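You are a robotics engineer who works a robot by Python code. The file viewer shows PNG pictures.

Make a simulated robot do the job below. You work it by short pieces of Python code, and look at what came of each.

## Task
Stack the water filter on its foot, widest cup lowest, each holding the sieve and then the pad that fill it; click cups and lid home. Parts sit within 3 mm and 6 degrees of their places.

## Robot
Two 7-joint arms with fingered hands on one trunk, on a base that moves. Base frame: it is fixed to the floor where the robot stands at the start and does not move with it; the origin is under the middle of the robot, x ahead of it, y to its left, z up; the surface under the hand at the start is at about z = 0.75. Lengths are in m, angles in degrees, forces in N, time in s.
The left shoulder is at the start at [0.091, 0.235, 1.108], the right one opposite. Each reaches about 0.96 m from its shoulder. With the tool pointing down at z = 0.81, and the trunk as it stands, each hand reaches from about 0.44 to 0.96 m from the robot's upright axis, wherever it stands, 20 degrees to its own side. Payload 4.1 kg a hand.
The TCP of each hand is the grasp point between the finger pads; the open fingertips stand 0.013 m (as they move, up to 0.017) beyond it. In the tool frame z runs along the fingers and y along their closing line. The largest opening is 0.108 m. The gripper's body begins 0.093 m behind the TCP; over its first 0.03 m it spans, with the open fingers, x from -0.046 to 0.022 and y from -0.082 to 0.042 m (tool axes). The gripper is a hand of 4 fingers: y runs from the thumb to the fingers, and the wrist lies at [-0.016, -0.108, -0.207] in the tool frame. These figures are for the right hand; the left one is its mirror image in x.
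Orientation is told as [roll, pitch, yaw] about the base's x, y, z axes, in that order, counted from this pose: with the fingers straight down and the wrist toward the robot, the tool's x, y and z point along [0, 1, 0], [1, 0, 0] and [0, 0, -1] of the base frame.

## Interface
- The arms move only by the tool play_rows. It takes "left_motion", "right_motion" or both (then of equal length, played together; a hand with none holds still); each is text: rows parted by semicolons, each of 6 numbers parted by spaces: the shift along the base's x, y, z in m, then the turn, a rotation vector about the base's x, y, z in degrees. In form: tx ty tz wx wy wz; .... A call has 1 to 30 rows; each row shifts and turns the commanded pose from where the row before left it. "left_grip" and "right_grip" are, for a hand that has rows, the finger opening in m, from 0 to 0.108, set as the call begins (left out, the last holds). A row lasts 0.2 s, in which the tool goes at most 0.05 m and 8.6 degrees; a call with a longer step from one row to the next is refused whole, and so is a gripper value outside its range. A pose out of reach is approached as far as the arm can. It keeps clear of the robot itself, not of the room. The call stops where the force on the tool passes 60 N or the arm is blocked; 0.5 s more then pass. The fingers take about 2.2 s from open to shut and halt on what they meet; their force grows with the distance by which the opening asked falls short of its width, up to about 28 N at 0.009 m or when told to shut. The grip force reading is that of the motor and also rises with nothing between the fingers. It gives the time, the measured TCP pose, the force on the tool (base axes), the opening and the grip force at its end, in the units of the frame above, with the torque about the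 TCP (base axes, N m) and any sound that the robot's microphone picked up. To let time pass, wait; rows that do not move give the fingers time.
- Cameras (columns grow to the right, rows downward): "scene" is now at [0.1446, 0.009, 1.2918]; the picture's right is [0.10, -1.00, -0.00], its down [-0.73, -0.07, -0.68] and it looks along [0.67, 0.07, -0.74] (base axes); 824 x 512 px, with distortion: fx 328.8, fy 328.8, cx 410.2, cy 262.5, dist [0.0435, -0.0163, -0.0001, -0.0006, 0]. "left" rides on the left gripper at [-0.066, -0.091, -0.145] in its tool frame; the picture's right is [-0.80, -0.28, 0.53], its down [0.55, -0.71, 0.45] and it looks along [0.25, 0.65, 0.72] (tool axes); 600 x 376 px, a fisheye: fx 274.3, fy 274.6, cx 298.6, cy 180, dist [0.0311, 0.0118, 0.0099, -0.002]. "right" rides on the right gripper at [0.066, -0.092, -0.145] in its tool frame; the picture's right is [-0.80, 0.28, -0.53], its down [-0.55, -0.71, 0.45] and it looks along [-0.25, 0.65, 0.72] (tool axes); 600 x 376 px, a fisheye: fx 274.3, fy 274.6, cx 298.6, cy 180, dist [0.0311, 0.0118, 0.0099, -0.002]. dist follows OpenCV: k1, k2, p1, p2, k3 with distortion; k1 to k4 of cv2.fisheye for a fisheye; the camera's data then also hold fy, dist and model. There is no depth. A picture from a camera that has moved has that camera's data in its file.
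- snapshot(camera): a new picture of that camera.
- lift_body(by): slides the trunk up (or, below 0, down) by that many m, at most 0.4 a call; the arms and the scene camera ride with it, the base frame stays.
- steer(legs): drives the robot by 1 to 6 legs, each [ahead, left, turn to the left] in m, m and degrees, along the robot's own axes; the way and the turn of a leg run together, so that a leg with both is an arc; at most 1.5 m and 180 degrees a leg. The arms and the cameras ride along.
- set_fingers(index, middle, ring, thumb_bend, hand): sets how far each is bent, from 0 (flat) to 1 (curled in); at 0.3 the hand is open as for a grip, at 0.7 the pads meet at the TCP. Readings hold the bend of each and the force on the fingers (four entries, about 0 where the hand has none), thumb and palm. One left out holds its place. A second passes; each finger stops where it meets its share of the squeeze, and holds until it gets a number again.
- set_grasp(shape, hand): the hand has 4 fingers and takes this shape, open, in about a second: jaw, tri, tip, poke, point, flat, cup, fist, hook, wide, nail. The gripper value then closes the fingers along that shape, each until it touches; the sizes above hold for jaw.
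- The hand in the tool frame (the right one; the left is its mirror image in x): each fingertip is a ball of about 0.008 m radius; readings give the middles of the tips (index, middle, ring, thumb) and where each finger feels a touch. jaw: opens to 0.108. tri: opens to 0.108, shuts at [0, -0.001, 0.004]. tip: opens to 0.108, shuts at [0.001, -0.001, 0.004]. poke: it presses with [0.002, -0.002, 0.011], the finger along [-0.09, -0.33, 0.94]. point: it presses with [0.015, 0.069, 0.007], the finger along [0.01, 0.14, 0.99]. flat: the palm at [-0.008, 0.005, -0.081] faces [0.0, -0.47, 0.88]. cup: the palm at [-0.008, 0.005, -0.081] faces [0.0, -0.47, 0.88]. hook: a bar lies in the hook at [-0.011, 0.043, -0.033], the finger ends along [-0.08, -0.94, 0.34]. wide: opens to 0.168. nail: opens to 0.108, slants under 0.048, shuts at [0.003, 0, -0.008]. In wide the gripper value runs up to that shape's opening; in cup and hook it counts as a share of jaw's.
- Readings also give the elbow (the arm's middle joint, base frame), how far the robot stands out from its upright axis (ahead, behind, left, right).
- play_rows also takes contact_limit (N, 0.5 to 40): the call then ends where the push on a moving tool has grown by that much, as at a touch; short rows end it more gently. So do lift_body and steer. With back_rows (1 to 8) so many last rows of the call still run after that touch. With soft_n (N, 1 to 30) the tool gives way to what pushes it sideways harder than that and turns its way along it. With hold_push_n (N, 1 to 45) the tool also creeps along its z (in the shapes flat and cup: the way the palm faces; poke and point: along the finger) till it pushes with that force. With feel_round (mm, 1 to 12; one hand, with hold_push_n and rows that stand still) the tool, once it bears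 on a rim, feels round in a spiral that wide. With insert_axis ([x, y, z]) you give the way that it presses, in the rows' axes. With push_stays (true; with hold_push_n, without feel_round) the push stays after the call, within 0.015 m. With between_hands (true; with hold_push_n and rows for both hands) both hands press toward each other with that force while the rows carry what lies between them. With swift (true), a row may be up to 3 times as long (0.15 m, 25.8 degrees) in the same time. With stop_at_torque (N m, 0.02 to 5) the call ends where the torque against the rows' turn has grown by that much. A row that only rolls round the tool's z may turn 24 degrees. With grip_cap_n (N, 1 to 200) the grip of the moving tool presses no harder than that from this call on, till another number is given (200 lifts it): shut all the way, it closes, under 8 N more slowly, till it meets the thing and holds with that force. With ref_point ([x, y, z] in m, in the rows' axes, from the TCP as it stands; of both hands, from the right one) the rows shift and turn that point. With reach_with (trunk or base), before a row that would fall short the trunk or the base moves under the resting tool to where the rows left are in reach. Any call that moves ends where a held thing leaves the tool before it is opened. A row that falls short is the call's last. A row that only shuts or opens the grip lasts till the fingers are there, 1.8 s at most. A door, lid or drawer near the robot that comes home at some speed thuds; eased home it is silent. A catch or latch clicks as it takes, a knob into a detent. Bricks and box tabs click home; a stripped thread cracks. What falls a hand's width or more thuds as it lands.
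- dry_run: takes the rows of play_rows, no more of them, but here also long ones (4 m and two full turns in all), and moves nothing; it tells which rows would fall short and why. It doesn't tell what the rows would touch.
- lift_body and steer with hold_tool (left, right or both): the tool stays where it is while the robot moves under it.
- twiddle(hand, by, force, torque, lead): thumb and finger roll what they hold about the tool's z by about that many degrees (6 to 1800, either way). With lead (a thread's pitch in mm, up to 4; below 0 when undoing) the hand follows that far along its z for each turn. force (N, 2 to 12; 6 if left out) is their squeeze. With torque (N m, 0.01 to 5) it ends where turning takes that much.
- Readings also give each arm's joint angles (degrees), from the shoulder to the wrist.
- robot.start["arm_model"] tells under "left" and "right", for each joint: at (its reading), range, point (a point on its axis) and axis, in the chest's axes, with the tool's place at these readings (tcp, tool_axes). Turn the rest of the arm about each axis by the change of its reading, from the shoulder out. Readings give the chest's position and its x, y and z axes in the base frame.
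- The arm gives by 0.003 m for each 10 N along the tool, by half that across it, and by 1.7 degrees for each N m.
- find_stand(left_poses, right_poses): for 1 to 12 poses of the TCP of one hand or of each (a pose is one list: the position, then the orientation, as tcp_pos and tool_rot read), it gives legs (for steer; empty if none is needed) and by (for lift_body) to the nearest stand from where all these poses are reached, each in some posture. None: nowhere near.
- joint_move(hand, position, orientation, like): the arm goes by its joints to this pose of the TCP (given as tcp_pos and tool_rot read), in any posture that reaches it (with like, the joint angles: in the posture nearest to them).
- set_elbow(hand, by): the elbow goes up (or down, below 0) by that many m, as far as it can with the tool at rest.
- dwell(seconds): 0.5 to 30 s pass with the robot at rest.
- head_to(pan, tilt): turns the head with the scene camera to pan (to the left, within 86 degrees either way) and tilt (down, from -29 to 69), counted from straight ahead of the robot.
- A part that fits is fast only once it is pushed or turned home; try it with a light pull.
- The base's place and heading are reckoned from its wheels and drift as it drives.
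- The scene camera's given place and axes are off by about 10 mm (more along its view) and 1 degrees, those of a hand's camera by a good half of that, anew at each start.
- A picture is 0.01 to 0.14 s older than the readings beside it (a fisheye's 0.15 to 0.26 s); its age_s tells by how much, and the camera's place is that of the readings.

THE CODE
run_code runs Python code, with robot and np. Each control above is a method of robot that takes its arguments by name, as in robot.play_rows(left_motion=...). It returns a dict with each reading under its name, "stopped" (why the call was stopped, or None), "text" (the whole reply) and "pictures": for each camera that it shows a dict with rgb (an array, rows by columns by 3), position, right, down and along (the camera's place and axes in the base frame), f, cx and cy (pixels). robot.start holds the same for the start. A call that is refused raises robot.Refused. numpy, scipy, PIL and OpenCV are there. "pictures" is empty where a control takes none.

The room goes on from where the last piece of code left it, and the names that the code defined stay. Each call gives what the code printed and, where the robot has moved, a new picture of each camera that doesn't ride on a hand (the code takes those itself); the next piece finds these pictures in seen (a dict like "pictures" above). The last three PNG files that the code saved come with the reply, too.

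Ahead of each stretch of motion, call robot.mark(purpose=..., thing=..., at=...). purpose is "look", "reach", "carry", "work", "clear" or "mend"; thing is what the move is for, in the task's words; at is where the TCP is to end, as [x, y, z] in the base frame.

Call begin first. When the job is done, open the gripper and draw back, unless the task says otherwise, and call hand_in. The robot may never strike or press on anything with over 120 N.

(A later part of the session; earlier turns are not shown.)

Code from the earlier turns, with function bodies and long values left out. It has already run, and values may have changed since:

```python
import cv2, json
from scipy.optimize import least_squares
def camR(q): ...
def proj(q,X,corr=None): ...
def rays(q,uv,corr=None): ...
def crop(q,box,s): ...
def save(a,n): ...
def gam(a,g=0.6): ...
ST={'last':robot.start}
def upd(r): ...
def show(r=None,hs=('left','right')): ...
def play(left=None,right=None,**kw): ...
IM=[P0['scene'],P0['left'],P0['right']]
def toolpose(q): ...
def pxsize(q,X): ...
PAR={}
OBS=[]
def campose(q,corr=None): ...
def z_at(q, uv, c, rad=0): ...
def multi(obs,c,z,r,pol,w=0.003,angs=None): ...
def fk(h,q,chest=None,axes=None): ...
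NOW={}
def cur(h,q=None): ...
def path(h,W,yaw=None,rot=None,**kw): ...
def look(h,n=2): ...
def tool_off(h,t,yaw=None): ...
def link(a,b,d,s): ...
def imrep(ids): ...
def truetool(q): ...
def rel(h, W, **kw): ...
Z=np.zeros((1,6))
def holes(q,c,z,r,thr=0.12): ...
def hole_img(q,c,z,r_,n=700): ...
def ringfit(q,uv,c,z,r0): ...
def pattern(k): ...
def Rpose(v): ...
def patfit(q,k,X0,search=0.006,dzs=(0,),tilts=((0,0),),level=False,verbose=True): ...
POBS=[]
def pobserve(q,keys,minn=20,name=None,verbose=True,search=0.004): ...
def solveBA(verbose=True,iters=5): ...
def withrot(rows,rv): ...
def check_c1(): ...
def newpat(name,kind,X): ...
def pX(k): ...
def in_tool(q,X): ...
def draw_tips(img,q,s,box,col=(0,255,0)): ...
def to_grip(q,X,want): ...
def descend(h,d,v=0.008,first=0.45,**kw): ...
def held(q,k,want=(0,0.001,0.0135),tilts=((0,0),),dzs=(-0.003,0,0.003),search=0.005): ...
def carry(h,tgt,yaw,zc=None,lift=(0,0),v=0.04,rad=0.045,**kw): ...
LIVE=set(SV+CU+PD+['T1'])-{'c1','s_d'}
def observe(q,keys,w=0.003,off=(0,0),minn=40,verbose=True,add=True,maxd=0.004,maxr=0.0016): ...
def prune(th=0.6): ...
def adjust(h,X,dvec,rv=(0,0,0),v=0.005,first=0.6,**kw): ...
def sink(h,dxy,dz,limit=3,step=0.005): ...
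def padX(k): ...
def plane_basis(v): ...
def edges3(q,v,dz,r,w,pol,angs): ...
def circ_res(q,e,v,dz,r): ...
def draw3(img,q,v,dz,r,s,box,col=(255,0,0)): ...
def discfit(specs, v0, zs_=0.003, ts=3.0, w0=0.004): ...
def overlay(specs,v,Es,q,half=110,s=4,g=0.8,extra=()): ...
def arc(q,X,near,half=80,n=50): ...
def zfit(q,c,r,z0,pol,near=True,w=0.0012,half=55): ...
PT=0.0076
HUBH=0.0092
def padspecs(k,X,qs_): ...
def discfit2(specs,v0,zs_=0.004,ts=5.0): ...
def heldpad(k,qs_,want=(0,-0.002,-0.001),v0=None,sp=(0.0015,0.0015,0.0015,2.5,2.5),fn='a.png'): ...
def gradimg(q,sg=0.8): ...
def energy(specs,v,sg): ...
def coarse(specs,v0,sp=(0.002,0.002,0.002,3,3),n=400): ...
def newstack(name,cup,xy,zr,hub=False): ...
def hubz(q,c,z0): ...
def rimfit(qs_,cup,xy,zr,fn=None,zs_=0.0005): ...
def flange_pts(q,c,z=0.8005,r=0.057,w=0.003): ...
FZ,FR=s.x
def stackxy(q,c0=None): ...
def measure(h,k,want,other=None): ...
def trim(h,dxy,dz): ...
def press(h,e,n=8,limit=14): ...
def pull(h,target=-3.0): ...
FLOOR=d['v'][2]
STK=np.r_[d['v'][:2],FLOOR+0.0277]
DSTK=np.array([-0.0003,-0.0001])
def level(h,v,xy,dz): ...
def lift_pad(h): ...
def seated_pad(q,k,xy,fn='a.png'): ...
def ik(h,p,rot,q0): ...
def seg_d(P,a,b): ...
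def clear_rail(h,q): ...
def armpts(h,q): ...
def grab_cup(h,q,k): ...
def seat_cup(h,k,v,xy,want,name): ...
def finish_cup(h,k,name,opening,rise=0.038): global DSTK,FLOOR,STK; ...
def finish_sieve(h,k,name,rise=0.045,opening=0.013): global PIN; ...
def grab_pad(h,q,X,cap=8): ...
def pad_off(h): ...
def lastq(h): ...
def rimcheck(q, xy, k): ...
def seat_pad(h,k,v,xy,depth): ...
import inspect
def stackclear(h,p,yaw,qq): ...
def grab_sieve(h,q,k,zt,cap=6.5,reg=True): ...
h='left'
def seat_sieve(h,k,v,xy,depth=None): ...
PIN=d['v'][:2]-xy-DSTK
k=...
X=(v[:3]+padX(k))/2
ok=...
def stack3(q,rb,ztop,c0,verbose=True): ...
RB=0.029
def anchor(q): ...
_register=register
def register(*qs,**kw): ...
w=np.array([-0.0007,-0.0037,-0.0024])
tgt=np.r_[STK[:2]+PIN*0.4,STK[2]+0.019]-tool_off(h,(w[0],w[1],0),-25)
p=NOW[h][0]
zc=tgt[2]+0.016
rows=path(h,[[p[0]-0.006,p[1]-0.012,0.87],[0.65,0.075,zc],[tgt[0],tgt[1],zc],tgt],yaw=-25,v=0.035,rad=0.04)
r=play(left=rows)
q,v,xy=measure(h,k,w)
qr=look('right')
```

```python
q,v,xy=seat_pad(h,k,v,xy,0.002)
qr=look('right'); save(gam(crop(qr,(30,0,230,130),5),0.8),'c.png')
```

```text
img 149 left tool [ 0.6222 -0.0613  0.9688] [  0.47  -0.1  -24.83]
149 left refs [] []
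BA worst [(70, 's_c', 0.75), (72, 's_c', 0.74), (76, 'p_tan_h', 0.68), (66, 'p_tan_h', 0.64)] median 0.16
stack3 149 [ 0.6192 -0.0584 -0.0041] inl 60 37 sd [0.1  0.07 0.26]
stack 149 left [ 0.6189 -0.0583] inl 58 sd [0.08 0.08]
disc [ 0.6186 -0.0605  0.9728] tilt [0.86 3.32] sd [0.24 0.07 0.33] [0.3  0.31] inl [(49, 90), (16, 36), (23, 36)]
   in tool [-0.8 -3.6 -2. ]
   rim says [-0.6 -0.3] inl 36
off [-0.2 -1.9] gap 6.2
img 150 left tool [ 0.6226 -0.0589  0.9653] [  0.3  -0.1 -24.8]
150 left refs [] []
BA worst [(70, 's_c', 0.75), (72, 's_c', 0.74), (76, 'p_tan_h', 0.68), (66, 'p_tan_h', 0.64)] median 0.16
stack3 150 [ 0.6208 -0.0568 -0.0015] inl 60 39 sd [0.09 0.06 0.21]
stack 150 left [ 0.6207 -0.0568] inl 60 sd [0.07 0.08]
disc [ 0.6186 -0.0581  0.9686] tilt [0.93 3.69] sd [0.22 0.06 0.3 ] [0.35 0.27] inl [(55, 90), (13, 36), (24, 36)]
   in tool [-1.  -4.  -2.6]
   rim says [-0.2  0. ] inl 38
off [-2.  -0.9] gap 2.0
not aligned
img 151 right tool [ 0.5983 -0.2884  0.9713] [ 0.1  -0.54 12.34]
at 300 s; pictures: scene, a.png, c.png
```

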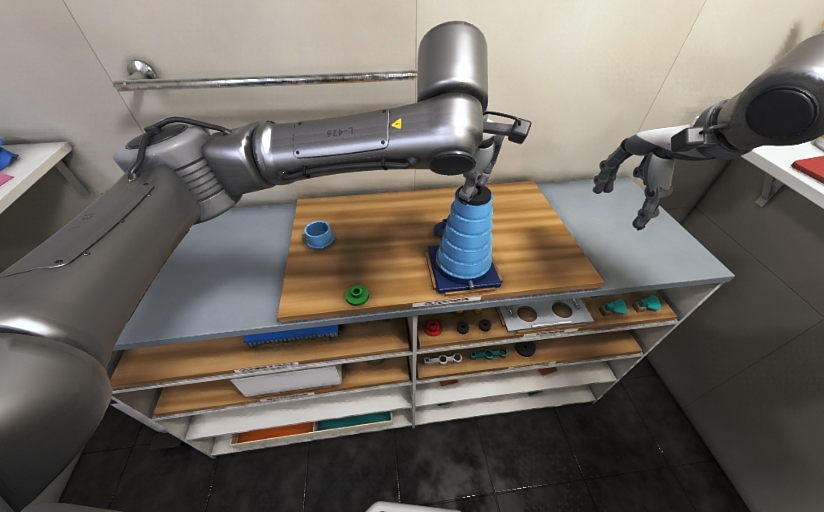

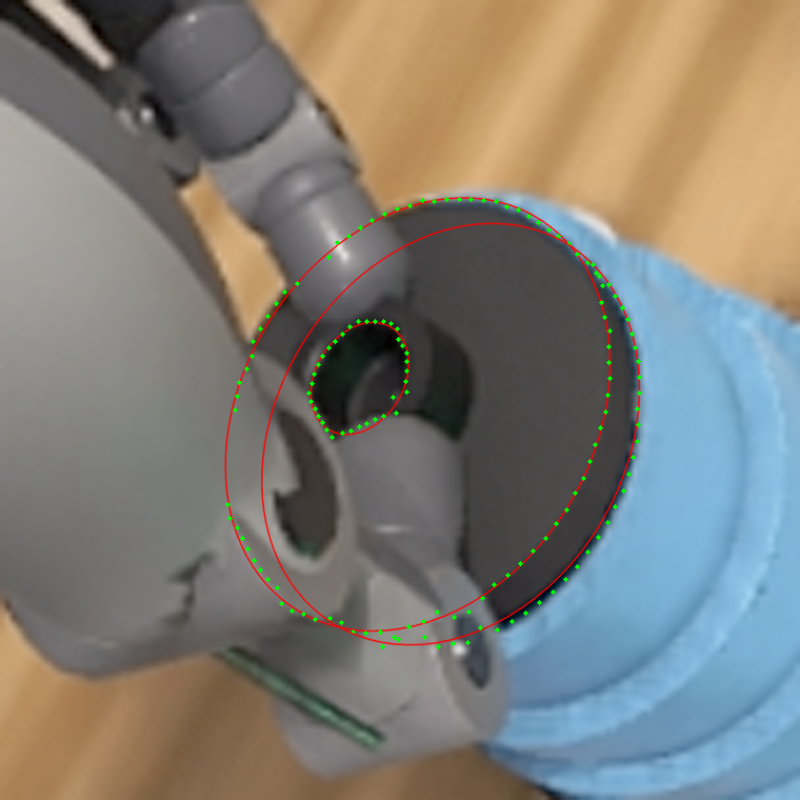

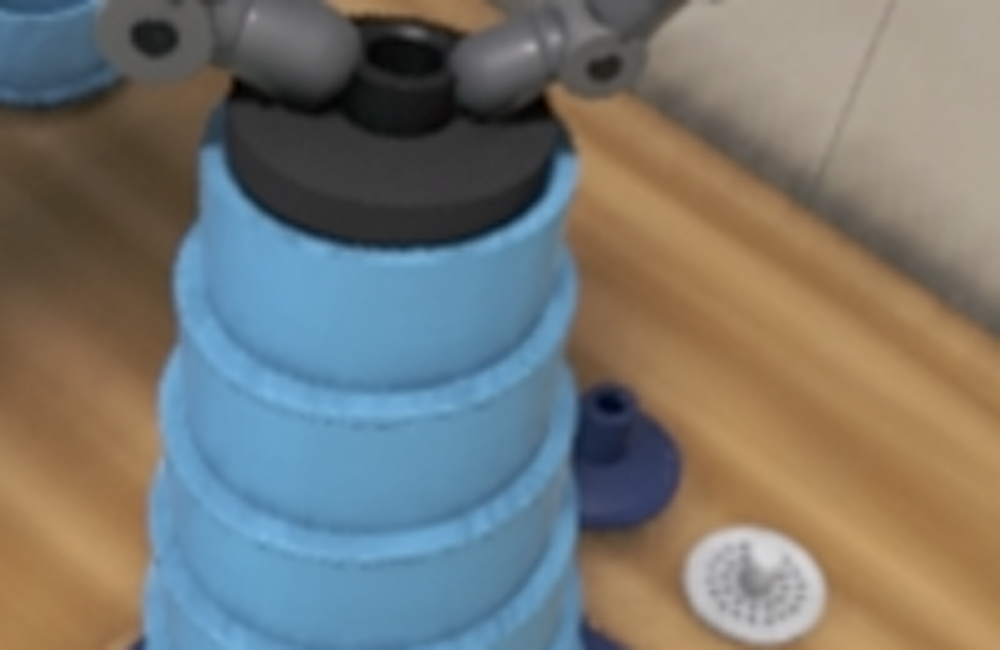

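```python
q=lastq('left'); R,p=truetool(q); w=np.array([-0.0005,-0.0032,-0.0016]); X=p+R@w
print('left',((X[:2]-xy-DSTK)*1000).round(1),'gap',(X[2]-PT-STK[2])*1000)
register(qr); xr=stack3(qr,0.029,STK[2],STK)
v0=np.r_[xr[:2],STK[2]+PT+0.002,0,0]
specs=[(qr,0,0.028,None,arc(qr,v0,True,90,50)),(qr,-PT,0.028,None,arc(qr,v0,True,85,50)),(qr,HUBH,0.007,None,np.arange(0,360,10.))]
qr['_pose']=campose(qr); vv=coarse(specs,v0,(0.001,0.001,0.0015,1,1)); vv,Es=discfit2(specs,vv)
print('right',((vv[:2]-xr[:2])*1000).round(1),'gap',(vv[2]-PT-STK[2]-xr[2])*1000)
save(cv2.resize(overlay(specs,vv,Es,qr,45,8,0.7),(900,900)),'a.png')
```

```text
left [-1.  -1.2] gap 1.0194435631832865
151 right refs ['s_c'] []
BA worst [(70, 's_c', 0.75), (72, 's_c', 0.74), (76, 'p_tan_h', 0.68), (66, 'p_tan_h', 0.64)] median 0.16
stack3 151 [ 6.202e-01 -5.840e-02 -1.000e-04] inl 60 50 sd [0.1  0.14 0.17]
disc [ 0.6142 -0.0675  0.9739] tilt [-1.72  2.44] sd [0.38 0.55 0.46] [0.39 0.5 ] inl [(34, 50), (40, 50), (34, 36)]
right [-6.  -9.1] gap 7.394842713526475
at 300 s; pictures: a.png
```

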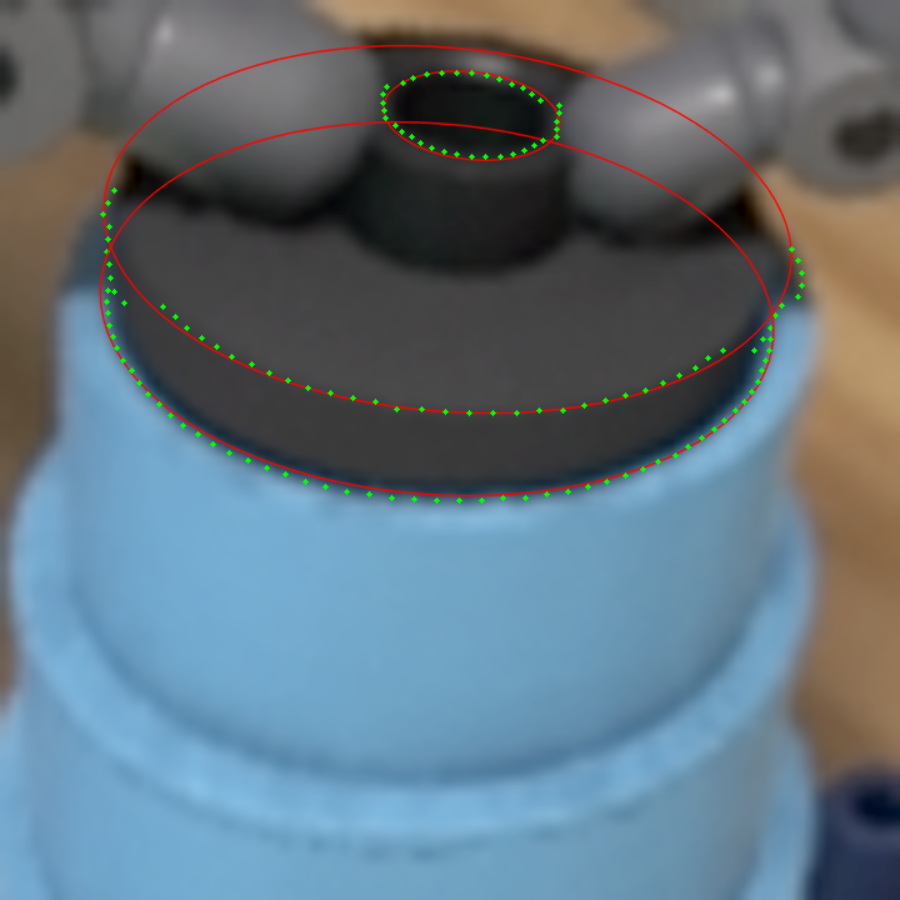

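```python
r=sink(h,np.array([0.0006,0.0006]),-0.0098,limit=2.5,step=0.003); show(r,[h])
q=look(h); save(gam(crop(q,(190,130,430,376),4),0.7),'b.png')
qr=look('right'); save(gam(crop(qr,(30,0,230,130),5),0.8),'c.png')
```

```text
t 301.1 stopped: None
left [0.6229, -0.0612, 0.9559] [0.3, -0.1, -24.8] F [1.4, 0.7, -0.5] M [-0.03, 0.02, 0.04] gap 0.0152 gf 7.2 [6.8, 0.1, 0.0, 0.0, 6.6, 0.1]
   tips [[-0.0019, 0.011, -0.008], [0.0089, -0.0033, -0.0627], [0.0268, -0.0048, -0.0711], [-0.0008, -0.02, -0.0086]] q [76.8, 31.7, -60.9, 112.7, 51.4, -87.0, 66.4]
  > left_touch: [[-0.0021, 0.0057, -0.0078], -, -, [-0.0006, -0.0142, -0.0083]]
  > left joints allow a turn about the tool's z of: [160.0, -140.0]
img 152 left tool [ 0.6224 -0.0608  0.9551] [  0.34  -0.05 -24.86]
img 153 right tool [ 0.5983 -0.2883  0.9713] [ 0.1  -0.54 12.34]
at 301 s; pictures: scene, b.png, c.png
```

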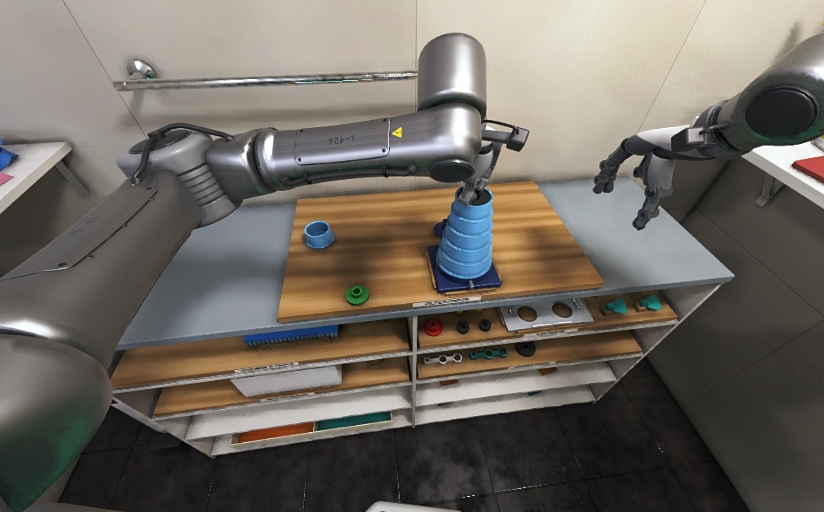

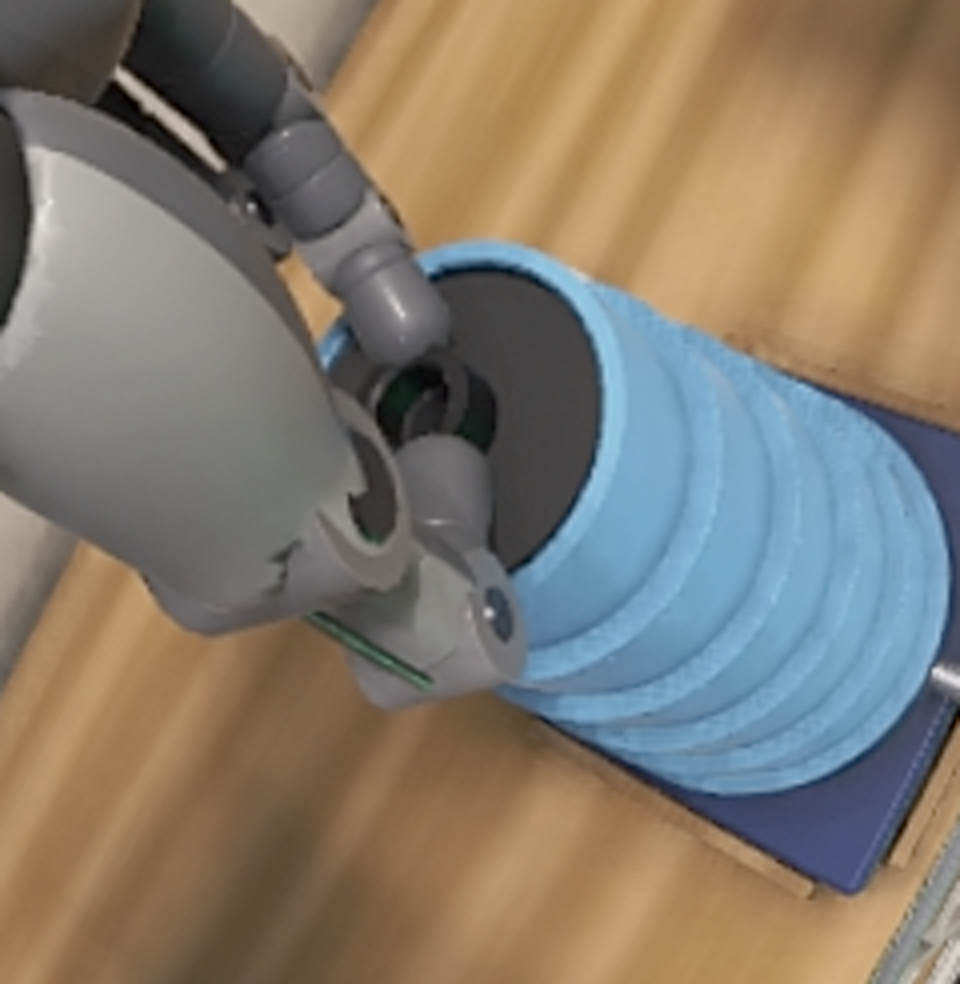

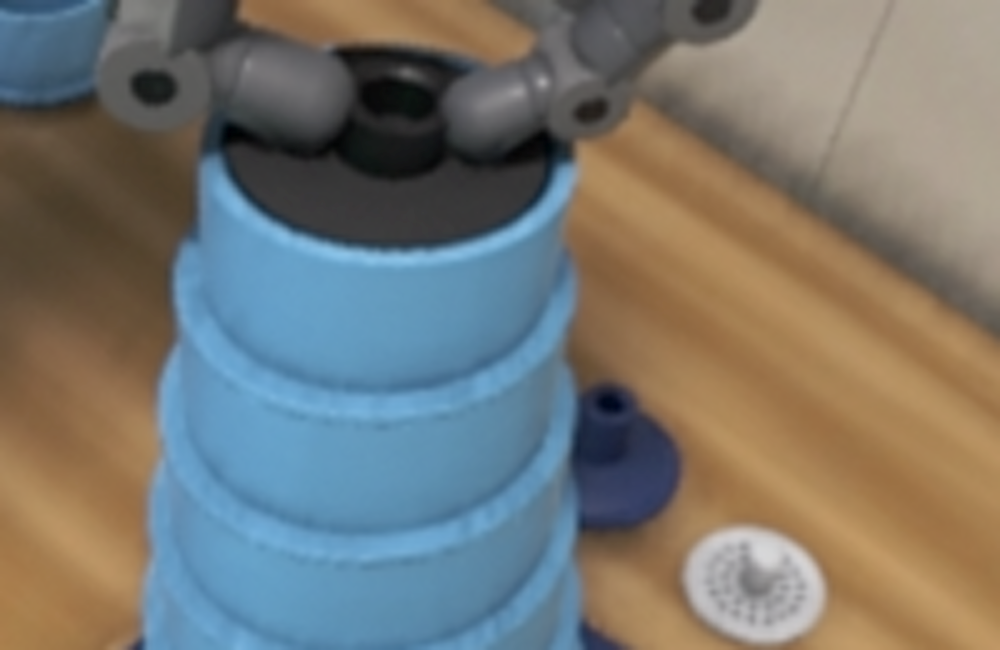

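```python
robot.mark(purpose="clear",thing="black pad",at=[float(STK[0]),float(STK[1]),0.992])
r=play(left=Z,left_grip=0.023); show(r,[h])
qr=look('right'); save(gam(crop(qr,(30,0,230,130),5),0.6),'c.png')
q=look(h); save(gam(crop(q,(190,130,430,376),4),0.55),'b.png')
```

```text
t 302.4 stopped: None
left [0.6227, -0.0615, 0.956] [0.3, -0.2, -24.8] F [-0.3, -0.4, -0.9] M [0.0, 0.01, -0.02] gap 0.0257 gf 0.0 [0.0, 0.0, 0.1, 0.0, 0.0, 0.0]
   tips [[-0.0024, 0.0179, -0.0081], [0.0089, -0.0036, -0.0561], [0.0269, -0.0075, -0.0647], [-0.0005, -0.0231, -0.0094]] q [76.8, 31.6, -60.9, 112.7, 51.3, -87.0, 66.4]
  > left_mean force: [-0.01, 0.28, -0.05]
  > right_mean force: [0.03, -0.08, 0.2]
  > left joints allow a turn about the tool's z of: [160.0, -140.0]
img 154 right tool [ 0.5982 -0.2884  0.9713] [ 0.1  -0.55 12.33]
img 155 left tool [ 0.6222 -0.0612  0.9552] [  0.35  -0.08 -24.88]
at 302 s; pictures: scene, c.png, b.png
```

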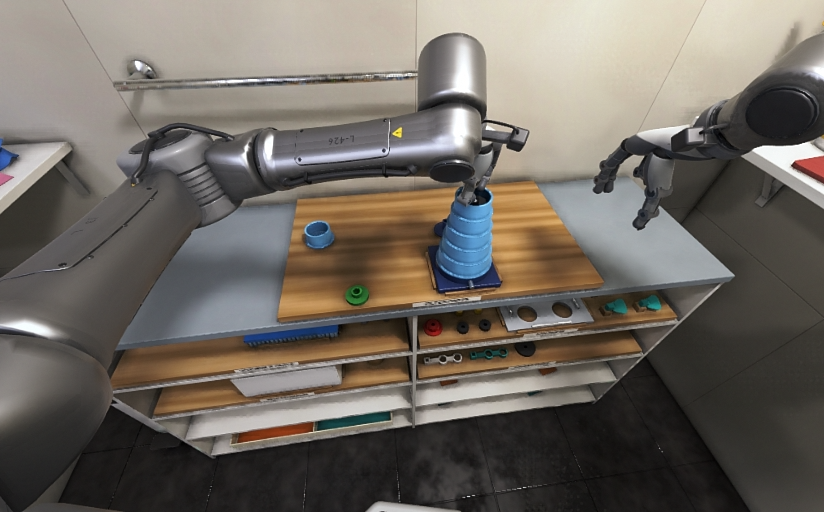

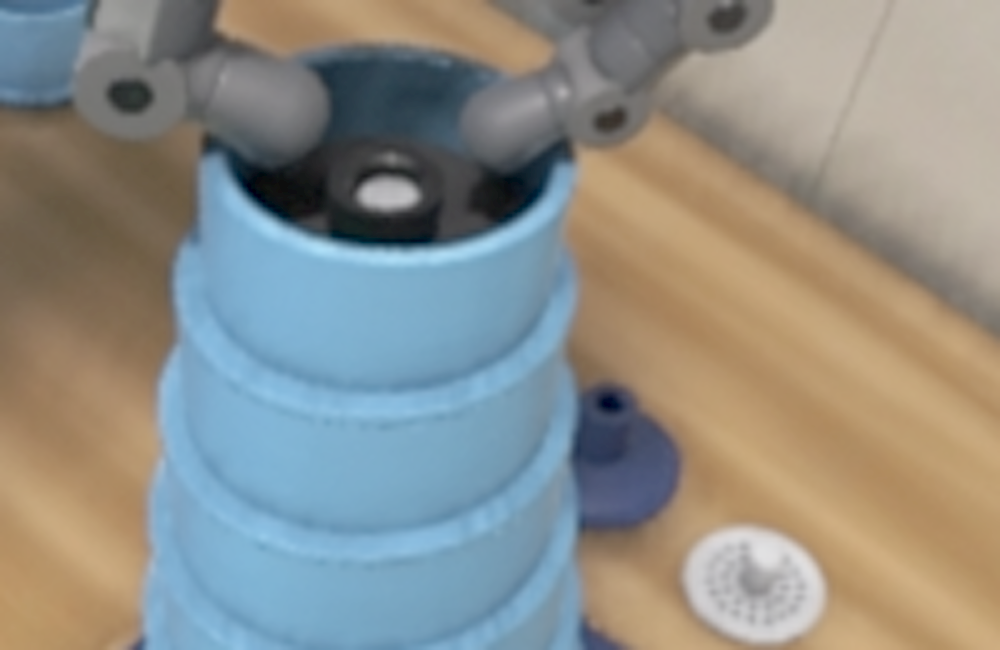

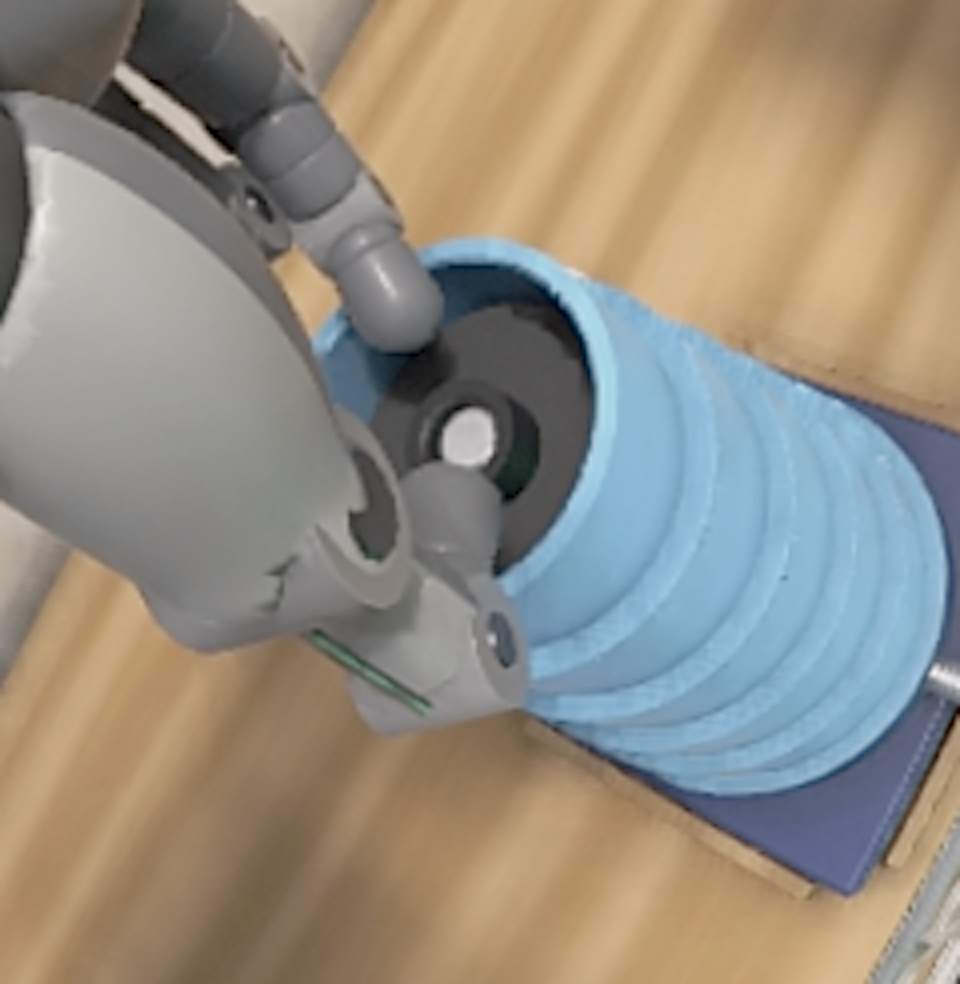

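```python
r=play(left=rel(h,[[0,0,0.038]],v=0.015))
q=look(h); register(q); xy=stackxy(q); vv=seated_pad(q,k,xy+DSTK,'c.png')
if abs(vv[2]-(FLOOR+0.003+PT))<0.003:
    k='c6'
    tgt=np.r_[pX(k)[:2]-tool_off(h,(0.002,0.0005,0),-20)[:2],0.834]
    robot.mark(purpose="reach",thing="sixth cup",at=[float(tgt[0]),float(tgt[1]),0.80])
    upd(robot.set_grasp(shape='tri',hand=h)); cur(h)
    rows=path(h,[[0.635,0.09,0.994],[tgt[0],tgt[1]-0.01,0.87],tgt],yaw=-20,v=0.045,rad=0.05); print(len(rows))
    r=play(left=rows,left_grip=0.072); show(r,[h])
    ql=look(h); register(ql); print('in tool',(in_tool(ql,pX(k))*1000).round(1))
    save(gam(ql['rgb'],0.7),'a.png')
```

```text
img 156 left tool [ 0.6216 -0.0594  0.9947] [  0.26  -0.06 -24.72]
156 left refs [] []
BA worst [(70, 's_c', 0.75), (72, 's_c', 0.74), (76, 'p_tan_h', 0.68), (66, 'p_tan_h', 0.64)] median 0.16
stack3 156 [ 6.194e-01 -5.840e-02  1.000e-04] inl 58 45 sd [0.1  0.06 0.27]
stack 156 left [ 0.6193 -0.0585] inl 58 sd [0.08 0.08]
disc [ 0.6193 -0.0584  0.9406] tilt [0.43 0.7 ] sd [0.82 0.17 1.38] [0.43 0.5 ] inl [(35, 50), (12, 36), (25, 36)]
pad above its seat: scan -1.5 fit -1.3 mm, offset [0.1 0.2]
12
t 308.3 stopped: None
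left [0.6761, 0.2662, 0.8316] [0.1, 0.0, -19.9] F [0.1, -0.2, -0.6] M [0.0, 0.0, -0.01] gap 0.0723 gf 0.0 [0.0, 0.1, 0.0, 0.0, 0.0, 0.0]
   tips [[-0.0101, 0.0443, 0.0046], [0.0089, 0.0445, 0.0047], [0.0265, -0.0085, -0.0599], [0.0051, -0.0424, 0.0033]] q [48.6, 63.2, -51.8, 112.2, 52.8, -61.2, 40.8]
  > left joints allow a turn about the tool's z of: [200.0, -130.0]
img 157 left tool [0.6742 0.2671 0.8306] [  0.14   0.06 -20.01]
157 left refs ['c6'] ['c6']
BA worst [(70, 's_c', 0.75), (72, 's_c', 0.74), (76, 'p_tan_h', 0.68), (66, 'p_tan_h', 0.64)] median 0.16
in tool [ 4.   0.3 50.7]
at 308 s; pictures: scene, c.png, a.png
```

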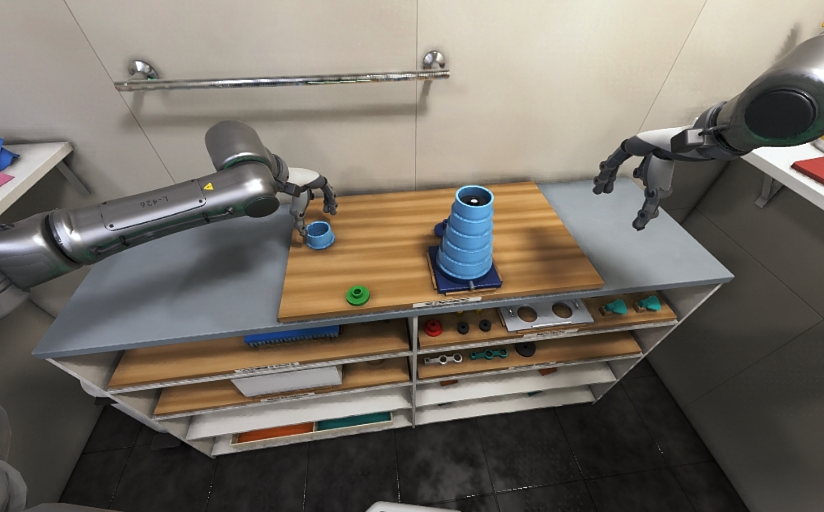

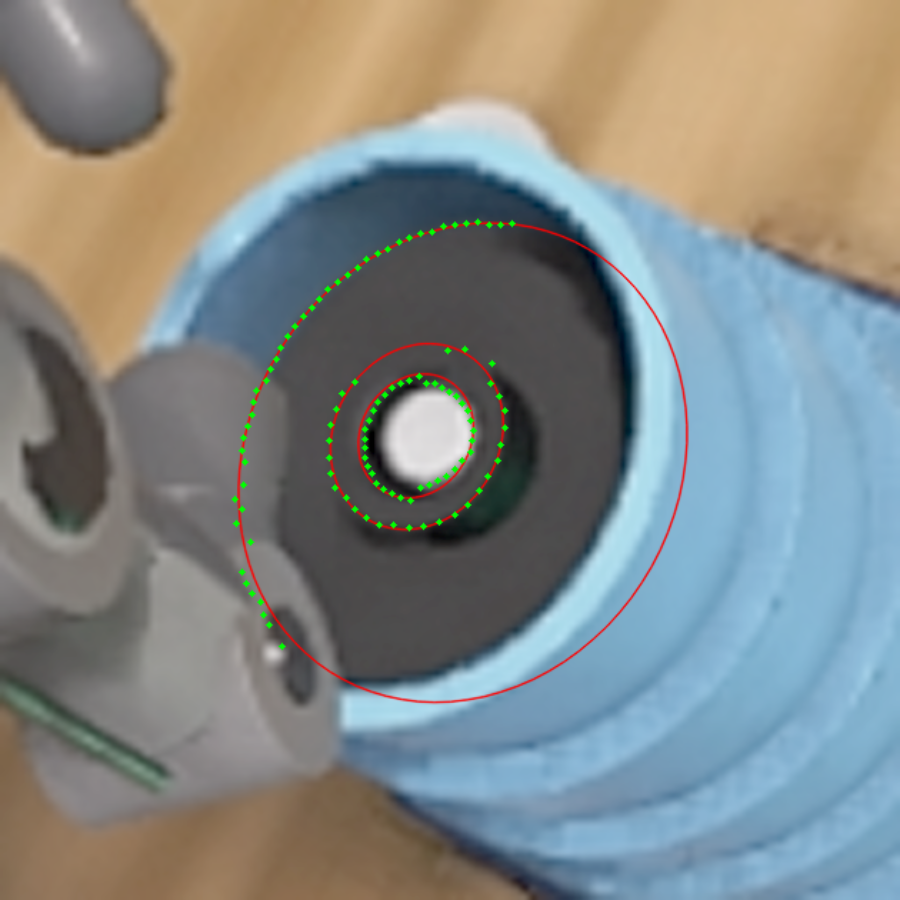

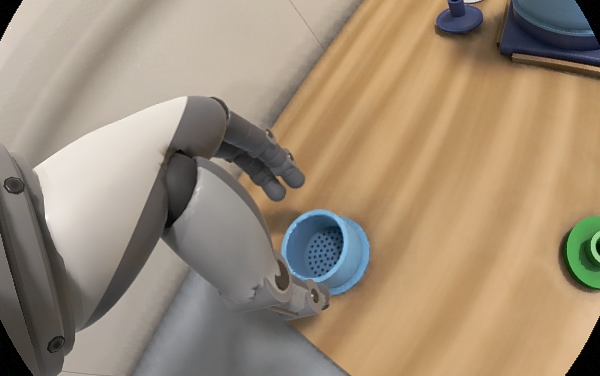

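```python
ok=grab_cup('left',ql,'c6'); print(ok)
ql=look('left'); d=held(ql,'c6',want=(0.002,0,0.0195))
if ok and d is not None:
    want=in_tool(ql,d['v'][:3]); xy=STK[:2]-DSTK
    tgt=np.r_[xy,STK[2]+0.021+want[2]]-tool_off(h,(want[0],want[1],0),-25)
    robot.mark(purpose="carry",thing="sixth cup",at=[float(tgt[0]),float(tgt[1]),float(STK[2]+0.023)])
    p=NOW[h][0]; zc=tgt[2]+0.02
    rows=path(h,[[p[0]-0.003,p[1]-0.008,0.86],[0.635,0.085,zc],[tgt[0],tgt[1],zc],tgt],yaw=-25,v=0.04,rad=0.045,rspan=(0.12,0.9)); print(len(rows))
    r=play(left=rows); show(r,[h])
    q,v,xy=measure(h,k,want); print('off',((v[:2]-xy)*1000).round(1),'gap',(v[2]-0.0088-STK[2])*1000)
    save(gam(q['rgb'],0.7),'a.png'); qr=look('right'); save(gam(crop(qr,(30,0,230,130),5),0.8),'c.png')
```

```text
descend [  0.5   2.  -31.2]
t 309.8 stopped: None
left [0.6762, 0.269, 0.8023] [0.1, 0.0, -19.9] F [-1.3, 0.0, 0.5] M [-0.02, -0.01, 0.0] gap 0.0723 gf 0.0 [0.0, 0.1, 0.0, 0.1, 0.0, 0.0]
   tips [[-0.0101, 0.0443, 0.0046], [0.0089, 0.0445, 0.0047], [0.0265, -0.0085, -0.0599], [0.0051, -0.0424, 0.0033]] q [46.1, 61.9, -52.6, 110.3, 50.1, -58.7, 40.3]
  > left joints allow a turn about the tool's z of: [200.0, -130.0]
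t 311.9 stopped: None
left [0.6762, 0.2689, 0.8024] [0.1, 0.0, -19.9] F [0.2, 0.1, -1.2] M [-0.01, 0.01, 0.03] gap 0.043 gf 27.6 [13.4, 12.9, 0.0, 0.1, 27.8, 0.0]
   tips [[-0.0099, 0.0297, 0.0036], [0.0095, 0.0314, 0.0033], [0.0273, -0.0066, -0.0689], [0.0029, -0.033, 0.0033]] q [46.1, 61.9, -52.6, 110.4, 50.0, -58.8, 40.3]
  > left_mean force: [0.14, -0.19, 0.14]
  > left_touch: [[-0.0086, 0.0258, 0.0041], [0.0087, 0.0273, 0.0039], -, [0.0022, -0.0278, 0.0026]]
  > right_mean force: [0.08, -0.19, 0.05]
  > left joints allow a turn about the tool's z of: [200.0, -130.0]
True
img 158 left tool [0.6758 0.2704 0.8002] [ 1.900e-01  1.000e-02 -2.004e+01]
pat 158 c6 n 35 / 60 rms 0.11 [0.677  0.271  0.7795] tilt [-0.19 -0.33] ph 49.3 sdz 0.39
   in tool [ 1.   0.9 20.8]
14
t 316.0 stopped: None
left [0.6203, -0.06, 1.002] [0.3, -0.3, -24.9] F [-0.3, 0.3, -0.1] M [0.02, 0.02, -0.02] gap 0.0424 gf 27.8 [14.2, 13.9, 0.0, 0.1, 27.5, 0.0]
   tips [[-0.0088, 0.0297, 0.004], [0.0095, 0.0314, 0.0033], [0.0275, -0.0038, -0.0705], [0.0029, -0.033, 0.0033]] q [81.0, 32.9, -57.7, 113.1, 56.6, -89.6, 66.1]
  > left_touch: [[-0.0074, 0.0259, 0.0039], [0.0081, 0.027, 0.004], -, [0.0025, -0.028, 0.0034]]
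  > left joints allow a turn about the tool's z of: [150.0, -140.0]
img 159 left tool [ 0.6191 -0.0578  1.0004] [  0.36  -0.18 -24.84]
159 left refs [] []
BA worst [(70, 's_c', 0.75), (72, 's_c', 0.74), (76, 'p_tan_h', 0.68), (66, 'p_tan_h', 0.64)] median 0.16
stack3 159 [ 0.6211 -0.0582 -0.001 ] inl 58 34 sd [0.11 0.07 0.3 ]
stack 159 left [ 0.621  -0.0581] inl 58 sd [0.08 0.09]
pat 159 c6 n 35 / 60 rms 0.10 [ 0.6207 -0.0572  0.9797] tilt [-0.36 -0.24] ph 44.4 sdz 0.38
   in tool [ 1.   1.1 21. ]
off [-0.3  0.9] gap 11.946670052311426
img 160 right tool [ 0.5982 -0.2883  0.9714] [ 0.09 -0.55 12.33]
at 316 s; pictures: scene, a.png, c.png
```

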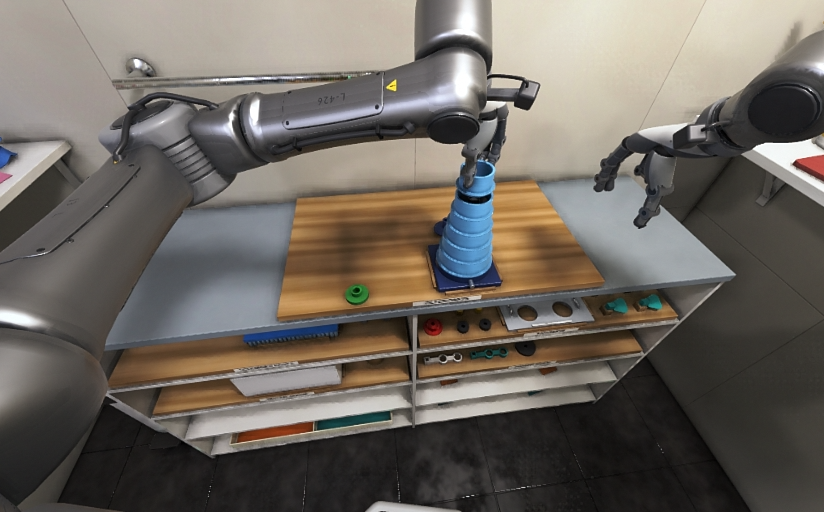

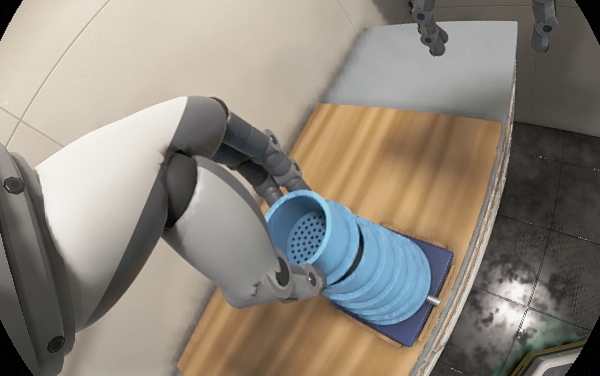

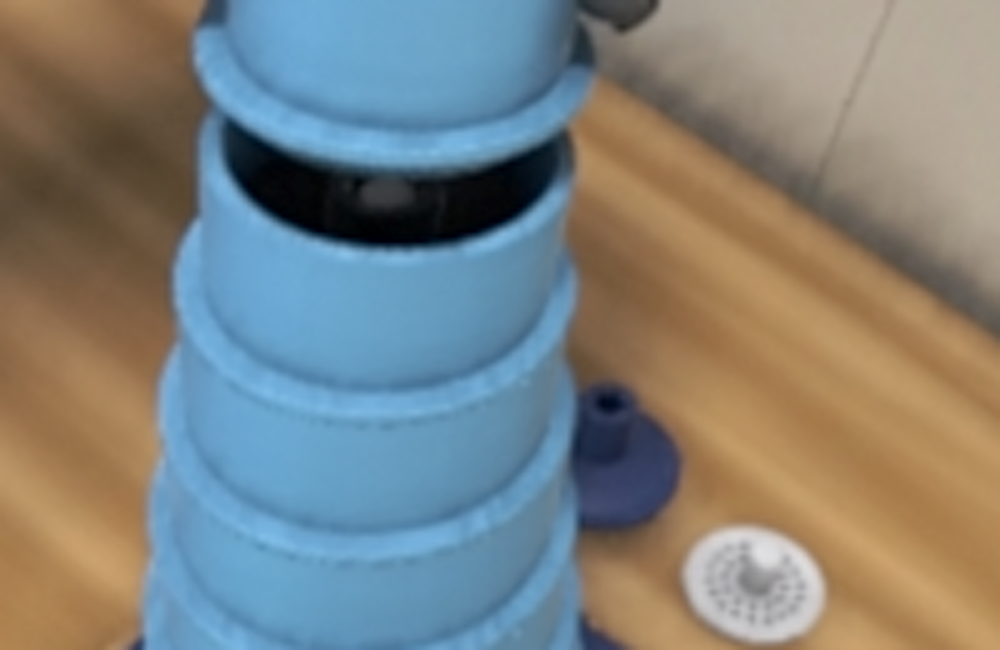

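```python
ANCH=False
def register(*qs,**kw):
    _register(*qs,**kw)
    for q in qs:
        if ANCH and q['cam']=='left' and np.linalg.norm(toolpose(q)[1][:2]-STK[:2])<0.03: anchor(q)
q,v,xy,sn=seat_cup(h,k,v,xy,want,'sixth cup'); print(sn)
save(gam(crop(q,(190,130,430,376),4),0.7),'a.png'); qr=look('right'); save(gam(crop(qr,(30,0,230,130),5),0.8),'c.png')
```

```text
img 161 left tool [ 0.6194 -0.0589  0.9921] [  0.34  -0.31 -24.77]
161 left refs [] []
BA worst [(70, 's_c', 0.75), (72, 's_c', 0.74), (76, 'p_tan_h', 0.68), (66, 'p_tan_h', 0.64)] median 0.16
stack 161 left [ 0.6204 -0.0586] inl 58 sd [0.08 0.09]
pat 161 c6 n 35 / 60 rms 0.10 [ 0.6211 -0.0584  0.971 ] tilt [-0.37 -0.36] ph 44.5 sdz 0.37
   in tool [ 1.   1.2 21.1]
off [0.7 0.2] gap 3.2
t 319.8 stopped: stopped in row 10 (left hand): the force on the tool changed by as much as was asked; the commanded pose now lies on the row's line, as far along as the tool got
left [0.6208, -0.0597, 0.984] [0.3, -0.3, -24.9] F [-1.3, -0.5, 2.3] M [0.02, 0.03, 0.04] gap 0.0427 gf 27.4 [13.9, 14.1, 0.0, 0.1, 27.9, 0.0]
   tips [[-0.0099, 0.03, 0.0038], [0.0089, 0.0311, 0.0045], [0.0275, -0.0038, -0.0705], [0.0029, -0.033, 0.0033]] q [79.3, 32.3, -58.9, 113.0, 54.5, -88.7, 66.1]
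  > left_touch: [[-0.0077, 0.0257, 0.0035], [0.0081, 0.0265, 0.0042], -, [0.0035, -0.0278, 0.0026]]
  > left joints allow a turn about the tool's z of: [160.0, -140.0]
  > heard: snap
  > stopped in row 10 (left hand): the force on the tool changed by as much as was asked; the commanded pose now lies on the row's line, as far along as the tool got
img 162 left tool [ 0.6204 -0.0593  0.9831] [  0.41  -0.27 -24.75]
162 left refs [] []
BA worst [(70, 's_c', 0.75), (72, 's_c', 0.74), (76, 'p_tan_h', 0.68), (66, 'p_tan_h', 0.64)] median 0.16
stack 162 left [ 0.6213 -0.0586] inl 58 sd [0.07 0.08]
pat 162 c6 n 35 / 60 rms 0.08 [ 0.6213 -0.0586  0.9627] tilt [-0.03 -0.18] ph 44.4 sdz 0.37
   in tool [ 0.9  0.4 20.4]
off [ 0.1 -0.1] floor above rim 3.7
True
img 163 right tool [ 0.5979 -0.2883  0.9716] [ 0.09 -0.57 12.34]
at 320 s; pictures: scene, a.png, c.png
```

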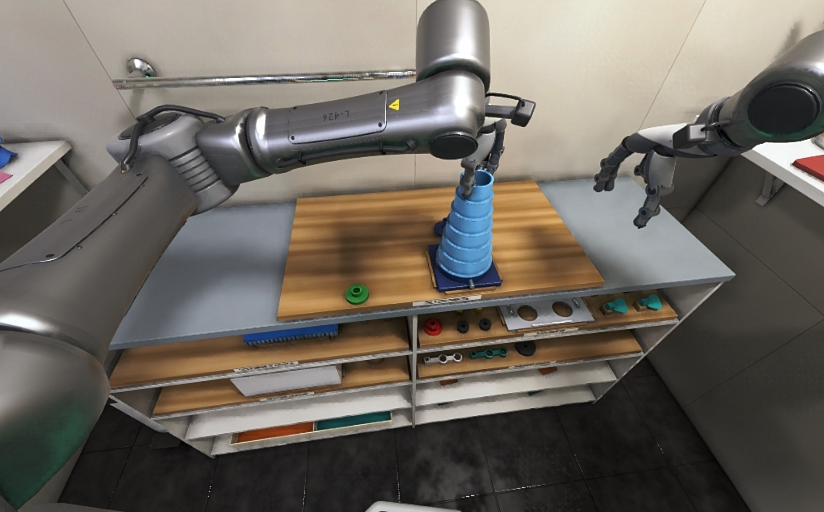

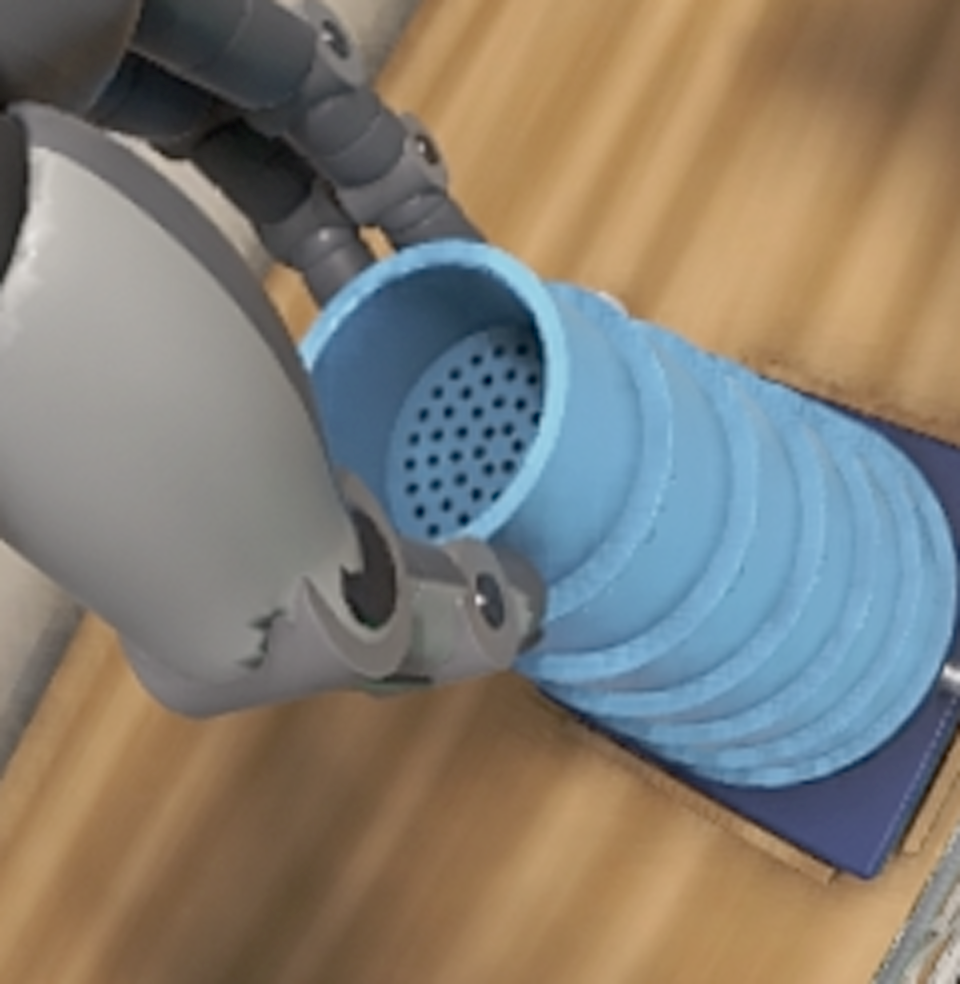

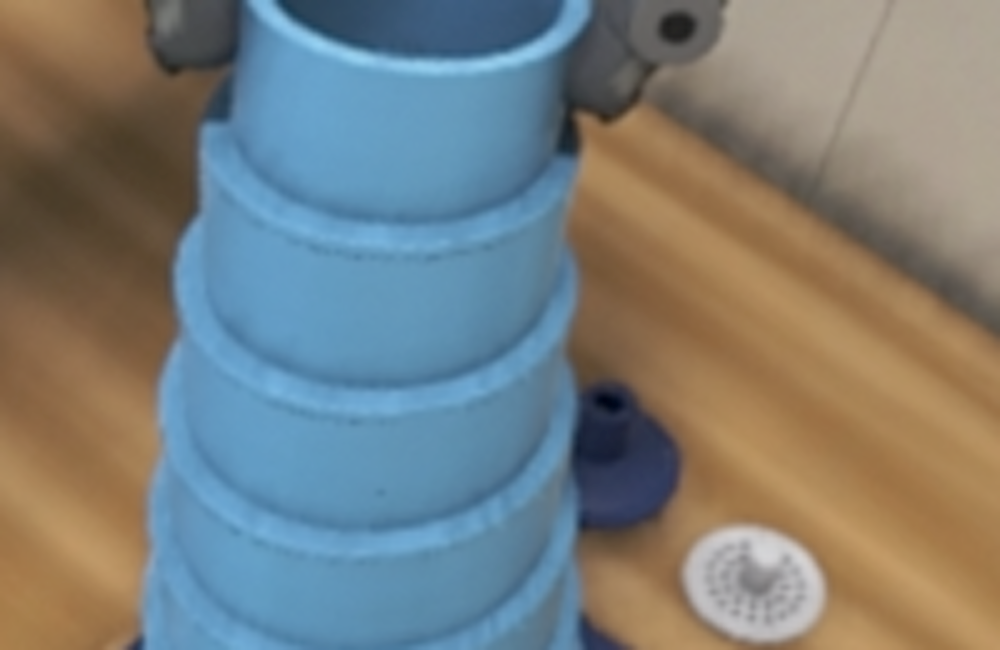

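```python
ql=finish_cup('left','c6','sixth cup',0.068,rise=0.034); print(FLOOR,STK,DSTK)
RB=0.024; stack3(ql,RB,STK[2],STK)
save(gam(crop(ql,(190,130,430,376),4),0.7),'a.png')
print(ST['last']['left_joint angles'],ST['last']['left_elbow'],ST['last']['chest position'])
```

```text
pull 2.6 mm [-0.78, -0.56, -1.92] [] None
t 322.5 stopped: None
left [0.621, -0.0596, 0.986] [0.3, -0.3, -24.9] F [0.2, 0.5, 0.4] M [0.01, 0.0, 0.01] gap 0.0679 gf 0.1 [0.0, 0.1, 0.1, 0.1, 0.0, 0.0]
   tips [[-0.0094, 0.0418, 0.0053], [0.0083, 0.0425, 0.0045], [0.0274, -0.008, -0.0609], [0.0035, -0.0427, 0.003]] q [79.4, 32.4, -58.8, 113.1, 54.6, -88.7, 66.1]
  > left_mean force: [-0.3, -0.17, -0.92]
  > right_mean force: [-0.08, -0.01, -0.08]
  > left joints allow a turn about the tool's z of: [150.0, -140.0]
img 164 left tool [ 0.6199 -0.0605  1.0191] [  0.18  -0.26 -24.87]
164 left refs [] []
BA worst [(70, 's_c', 0.75), (72, 's_c', 0.74), (76, 'p_tan_h', 0.68), (66, 'p_tan_h', 0.64)] median 0.16
stack 164 left [ 0.6211 -0.06  ] inl 58 sd [0.08 0.11]
pat 164 c6 n 42 / 60 rms 0.09 [ 0.6208 -0.0597  0.9661] tilt [ 0.21 -0.25] ph 44.2 sdz 0.44
pitch 34.8
0.9661146207392317 [ 0.62077416 -0.05967712  0.99381462] [-0.00028745  0.00029866]
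stack3 164 [ 6.21e-01 -5.97e-02 -3.00e-04] inl 56 48 sd [0.11 0.06 0.26]
[82.4, 32.5, -56.2, 112.0, 58.3, -90.7, 65.4] [0.466, 0.3136, 1.1061] [0.0043, -0.001, 1.0951]
at 324 s; pictures: scene, a.png
```

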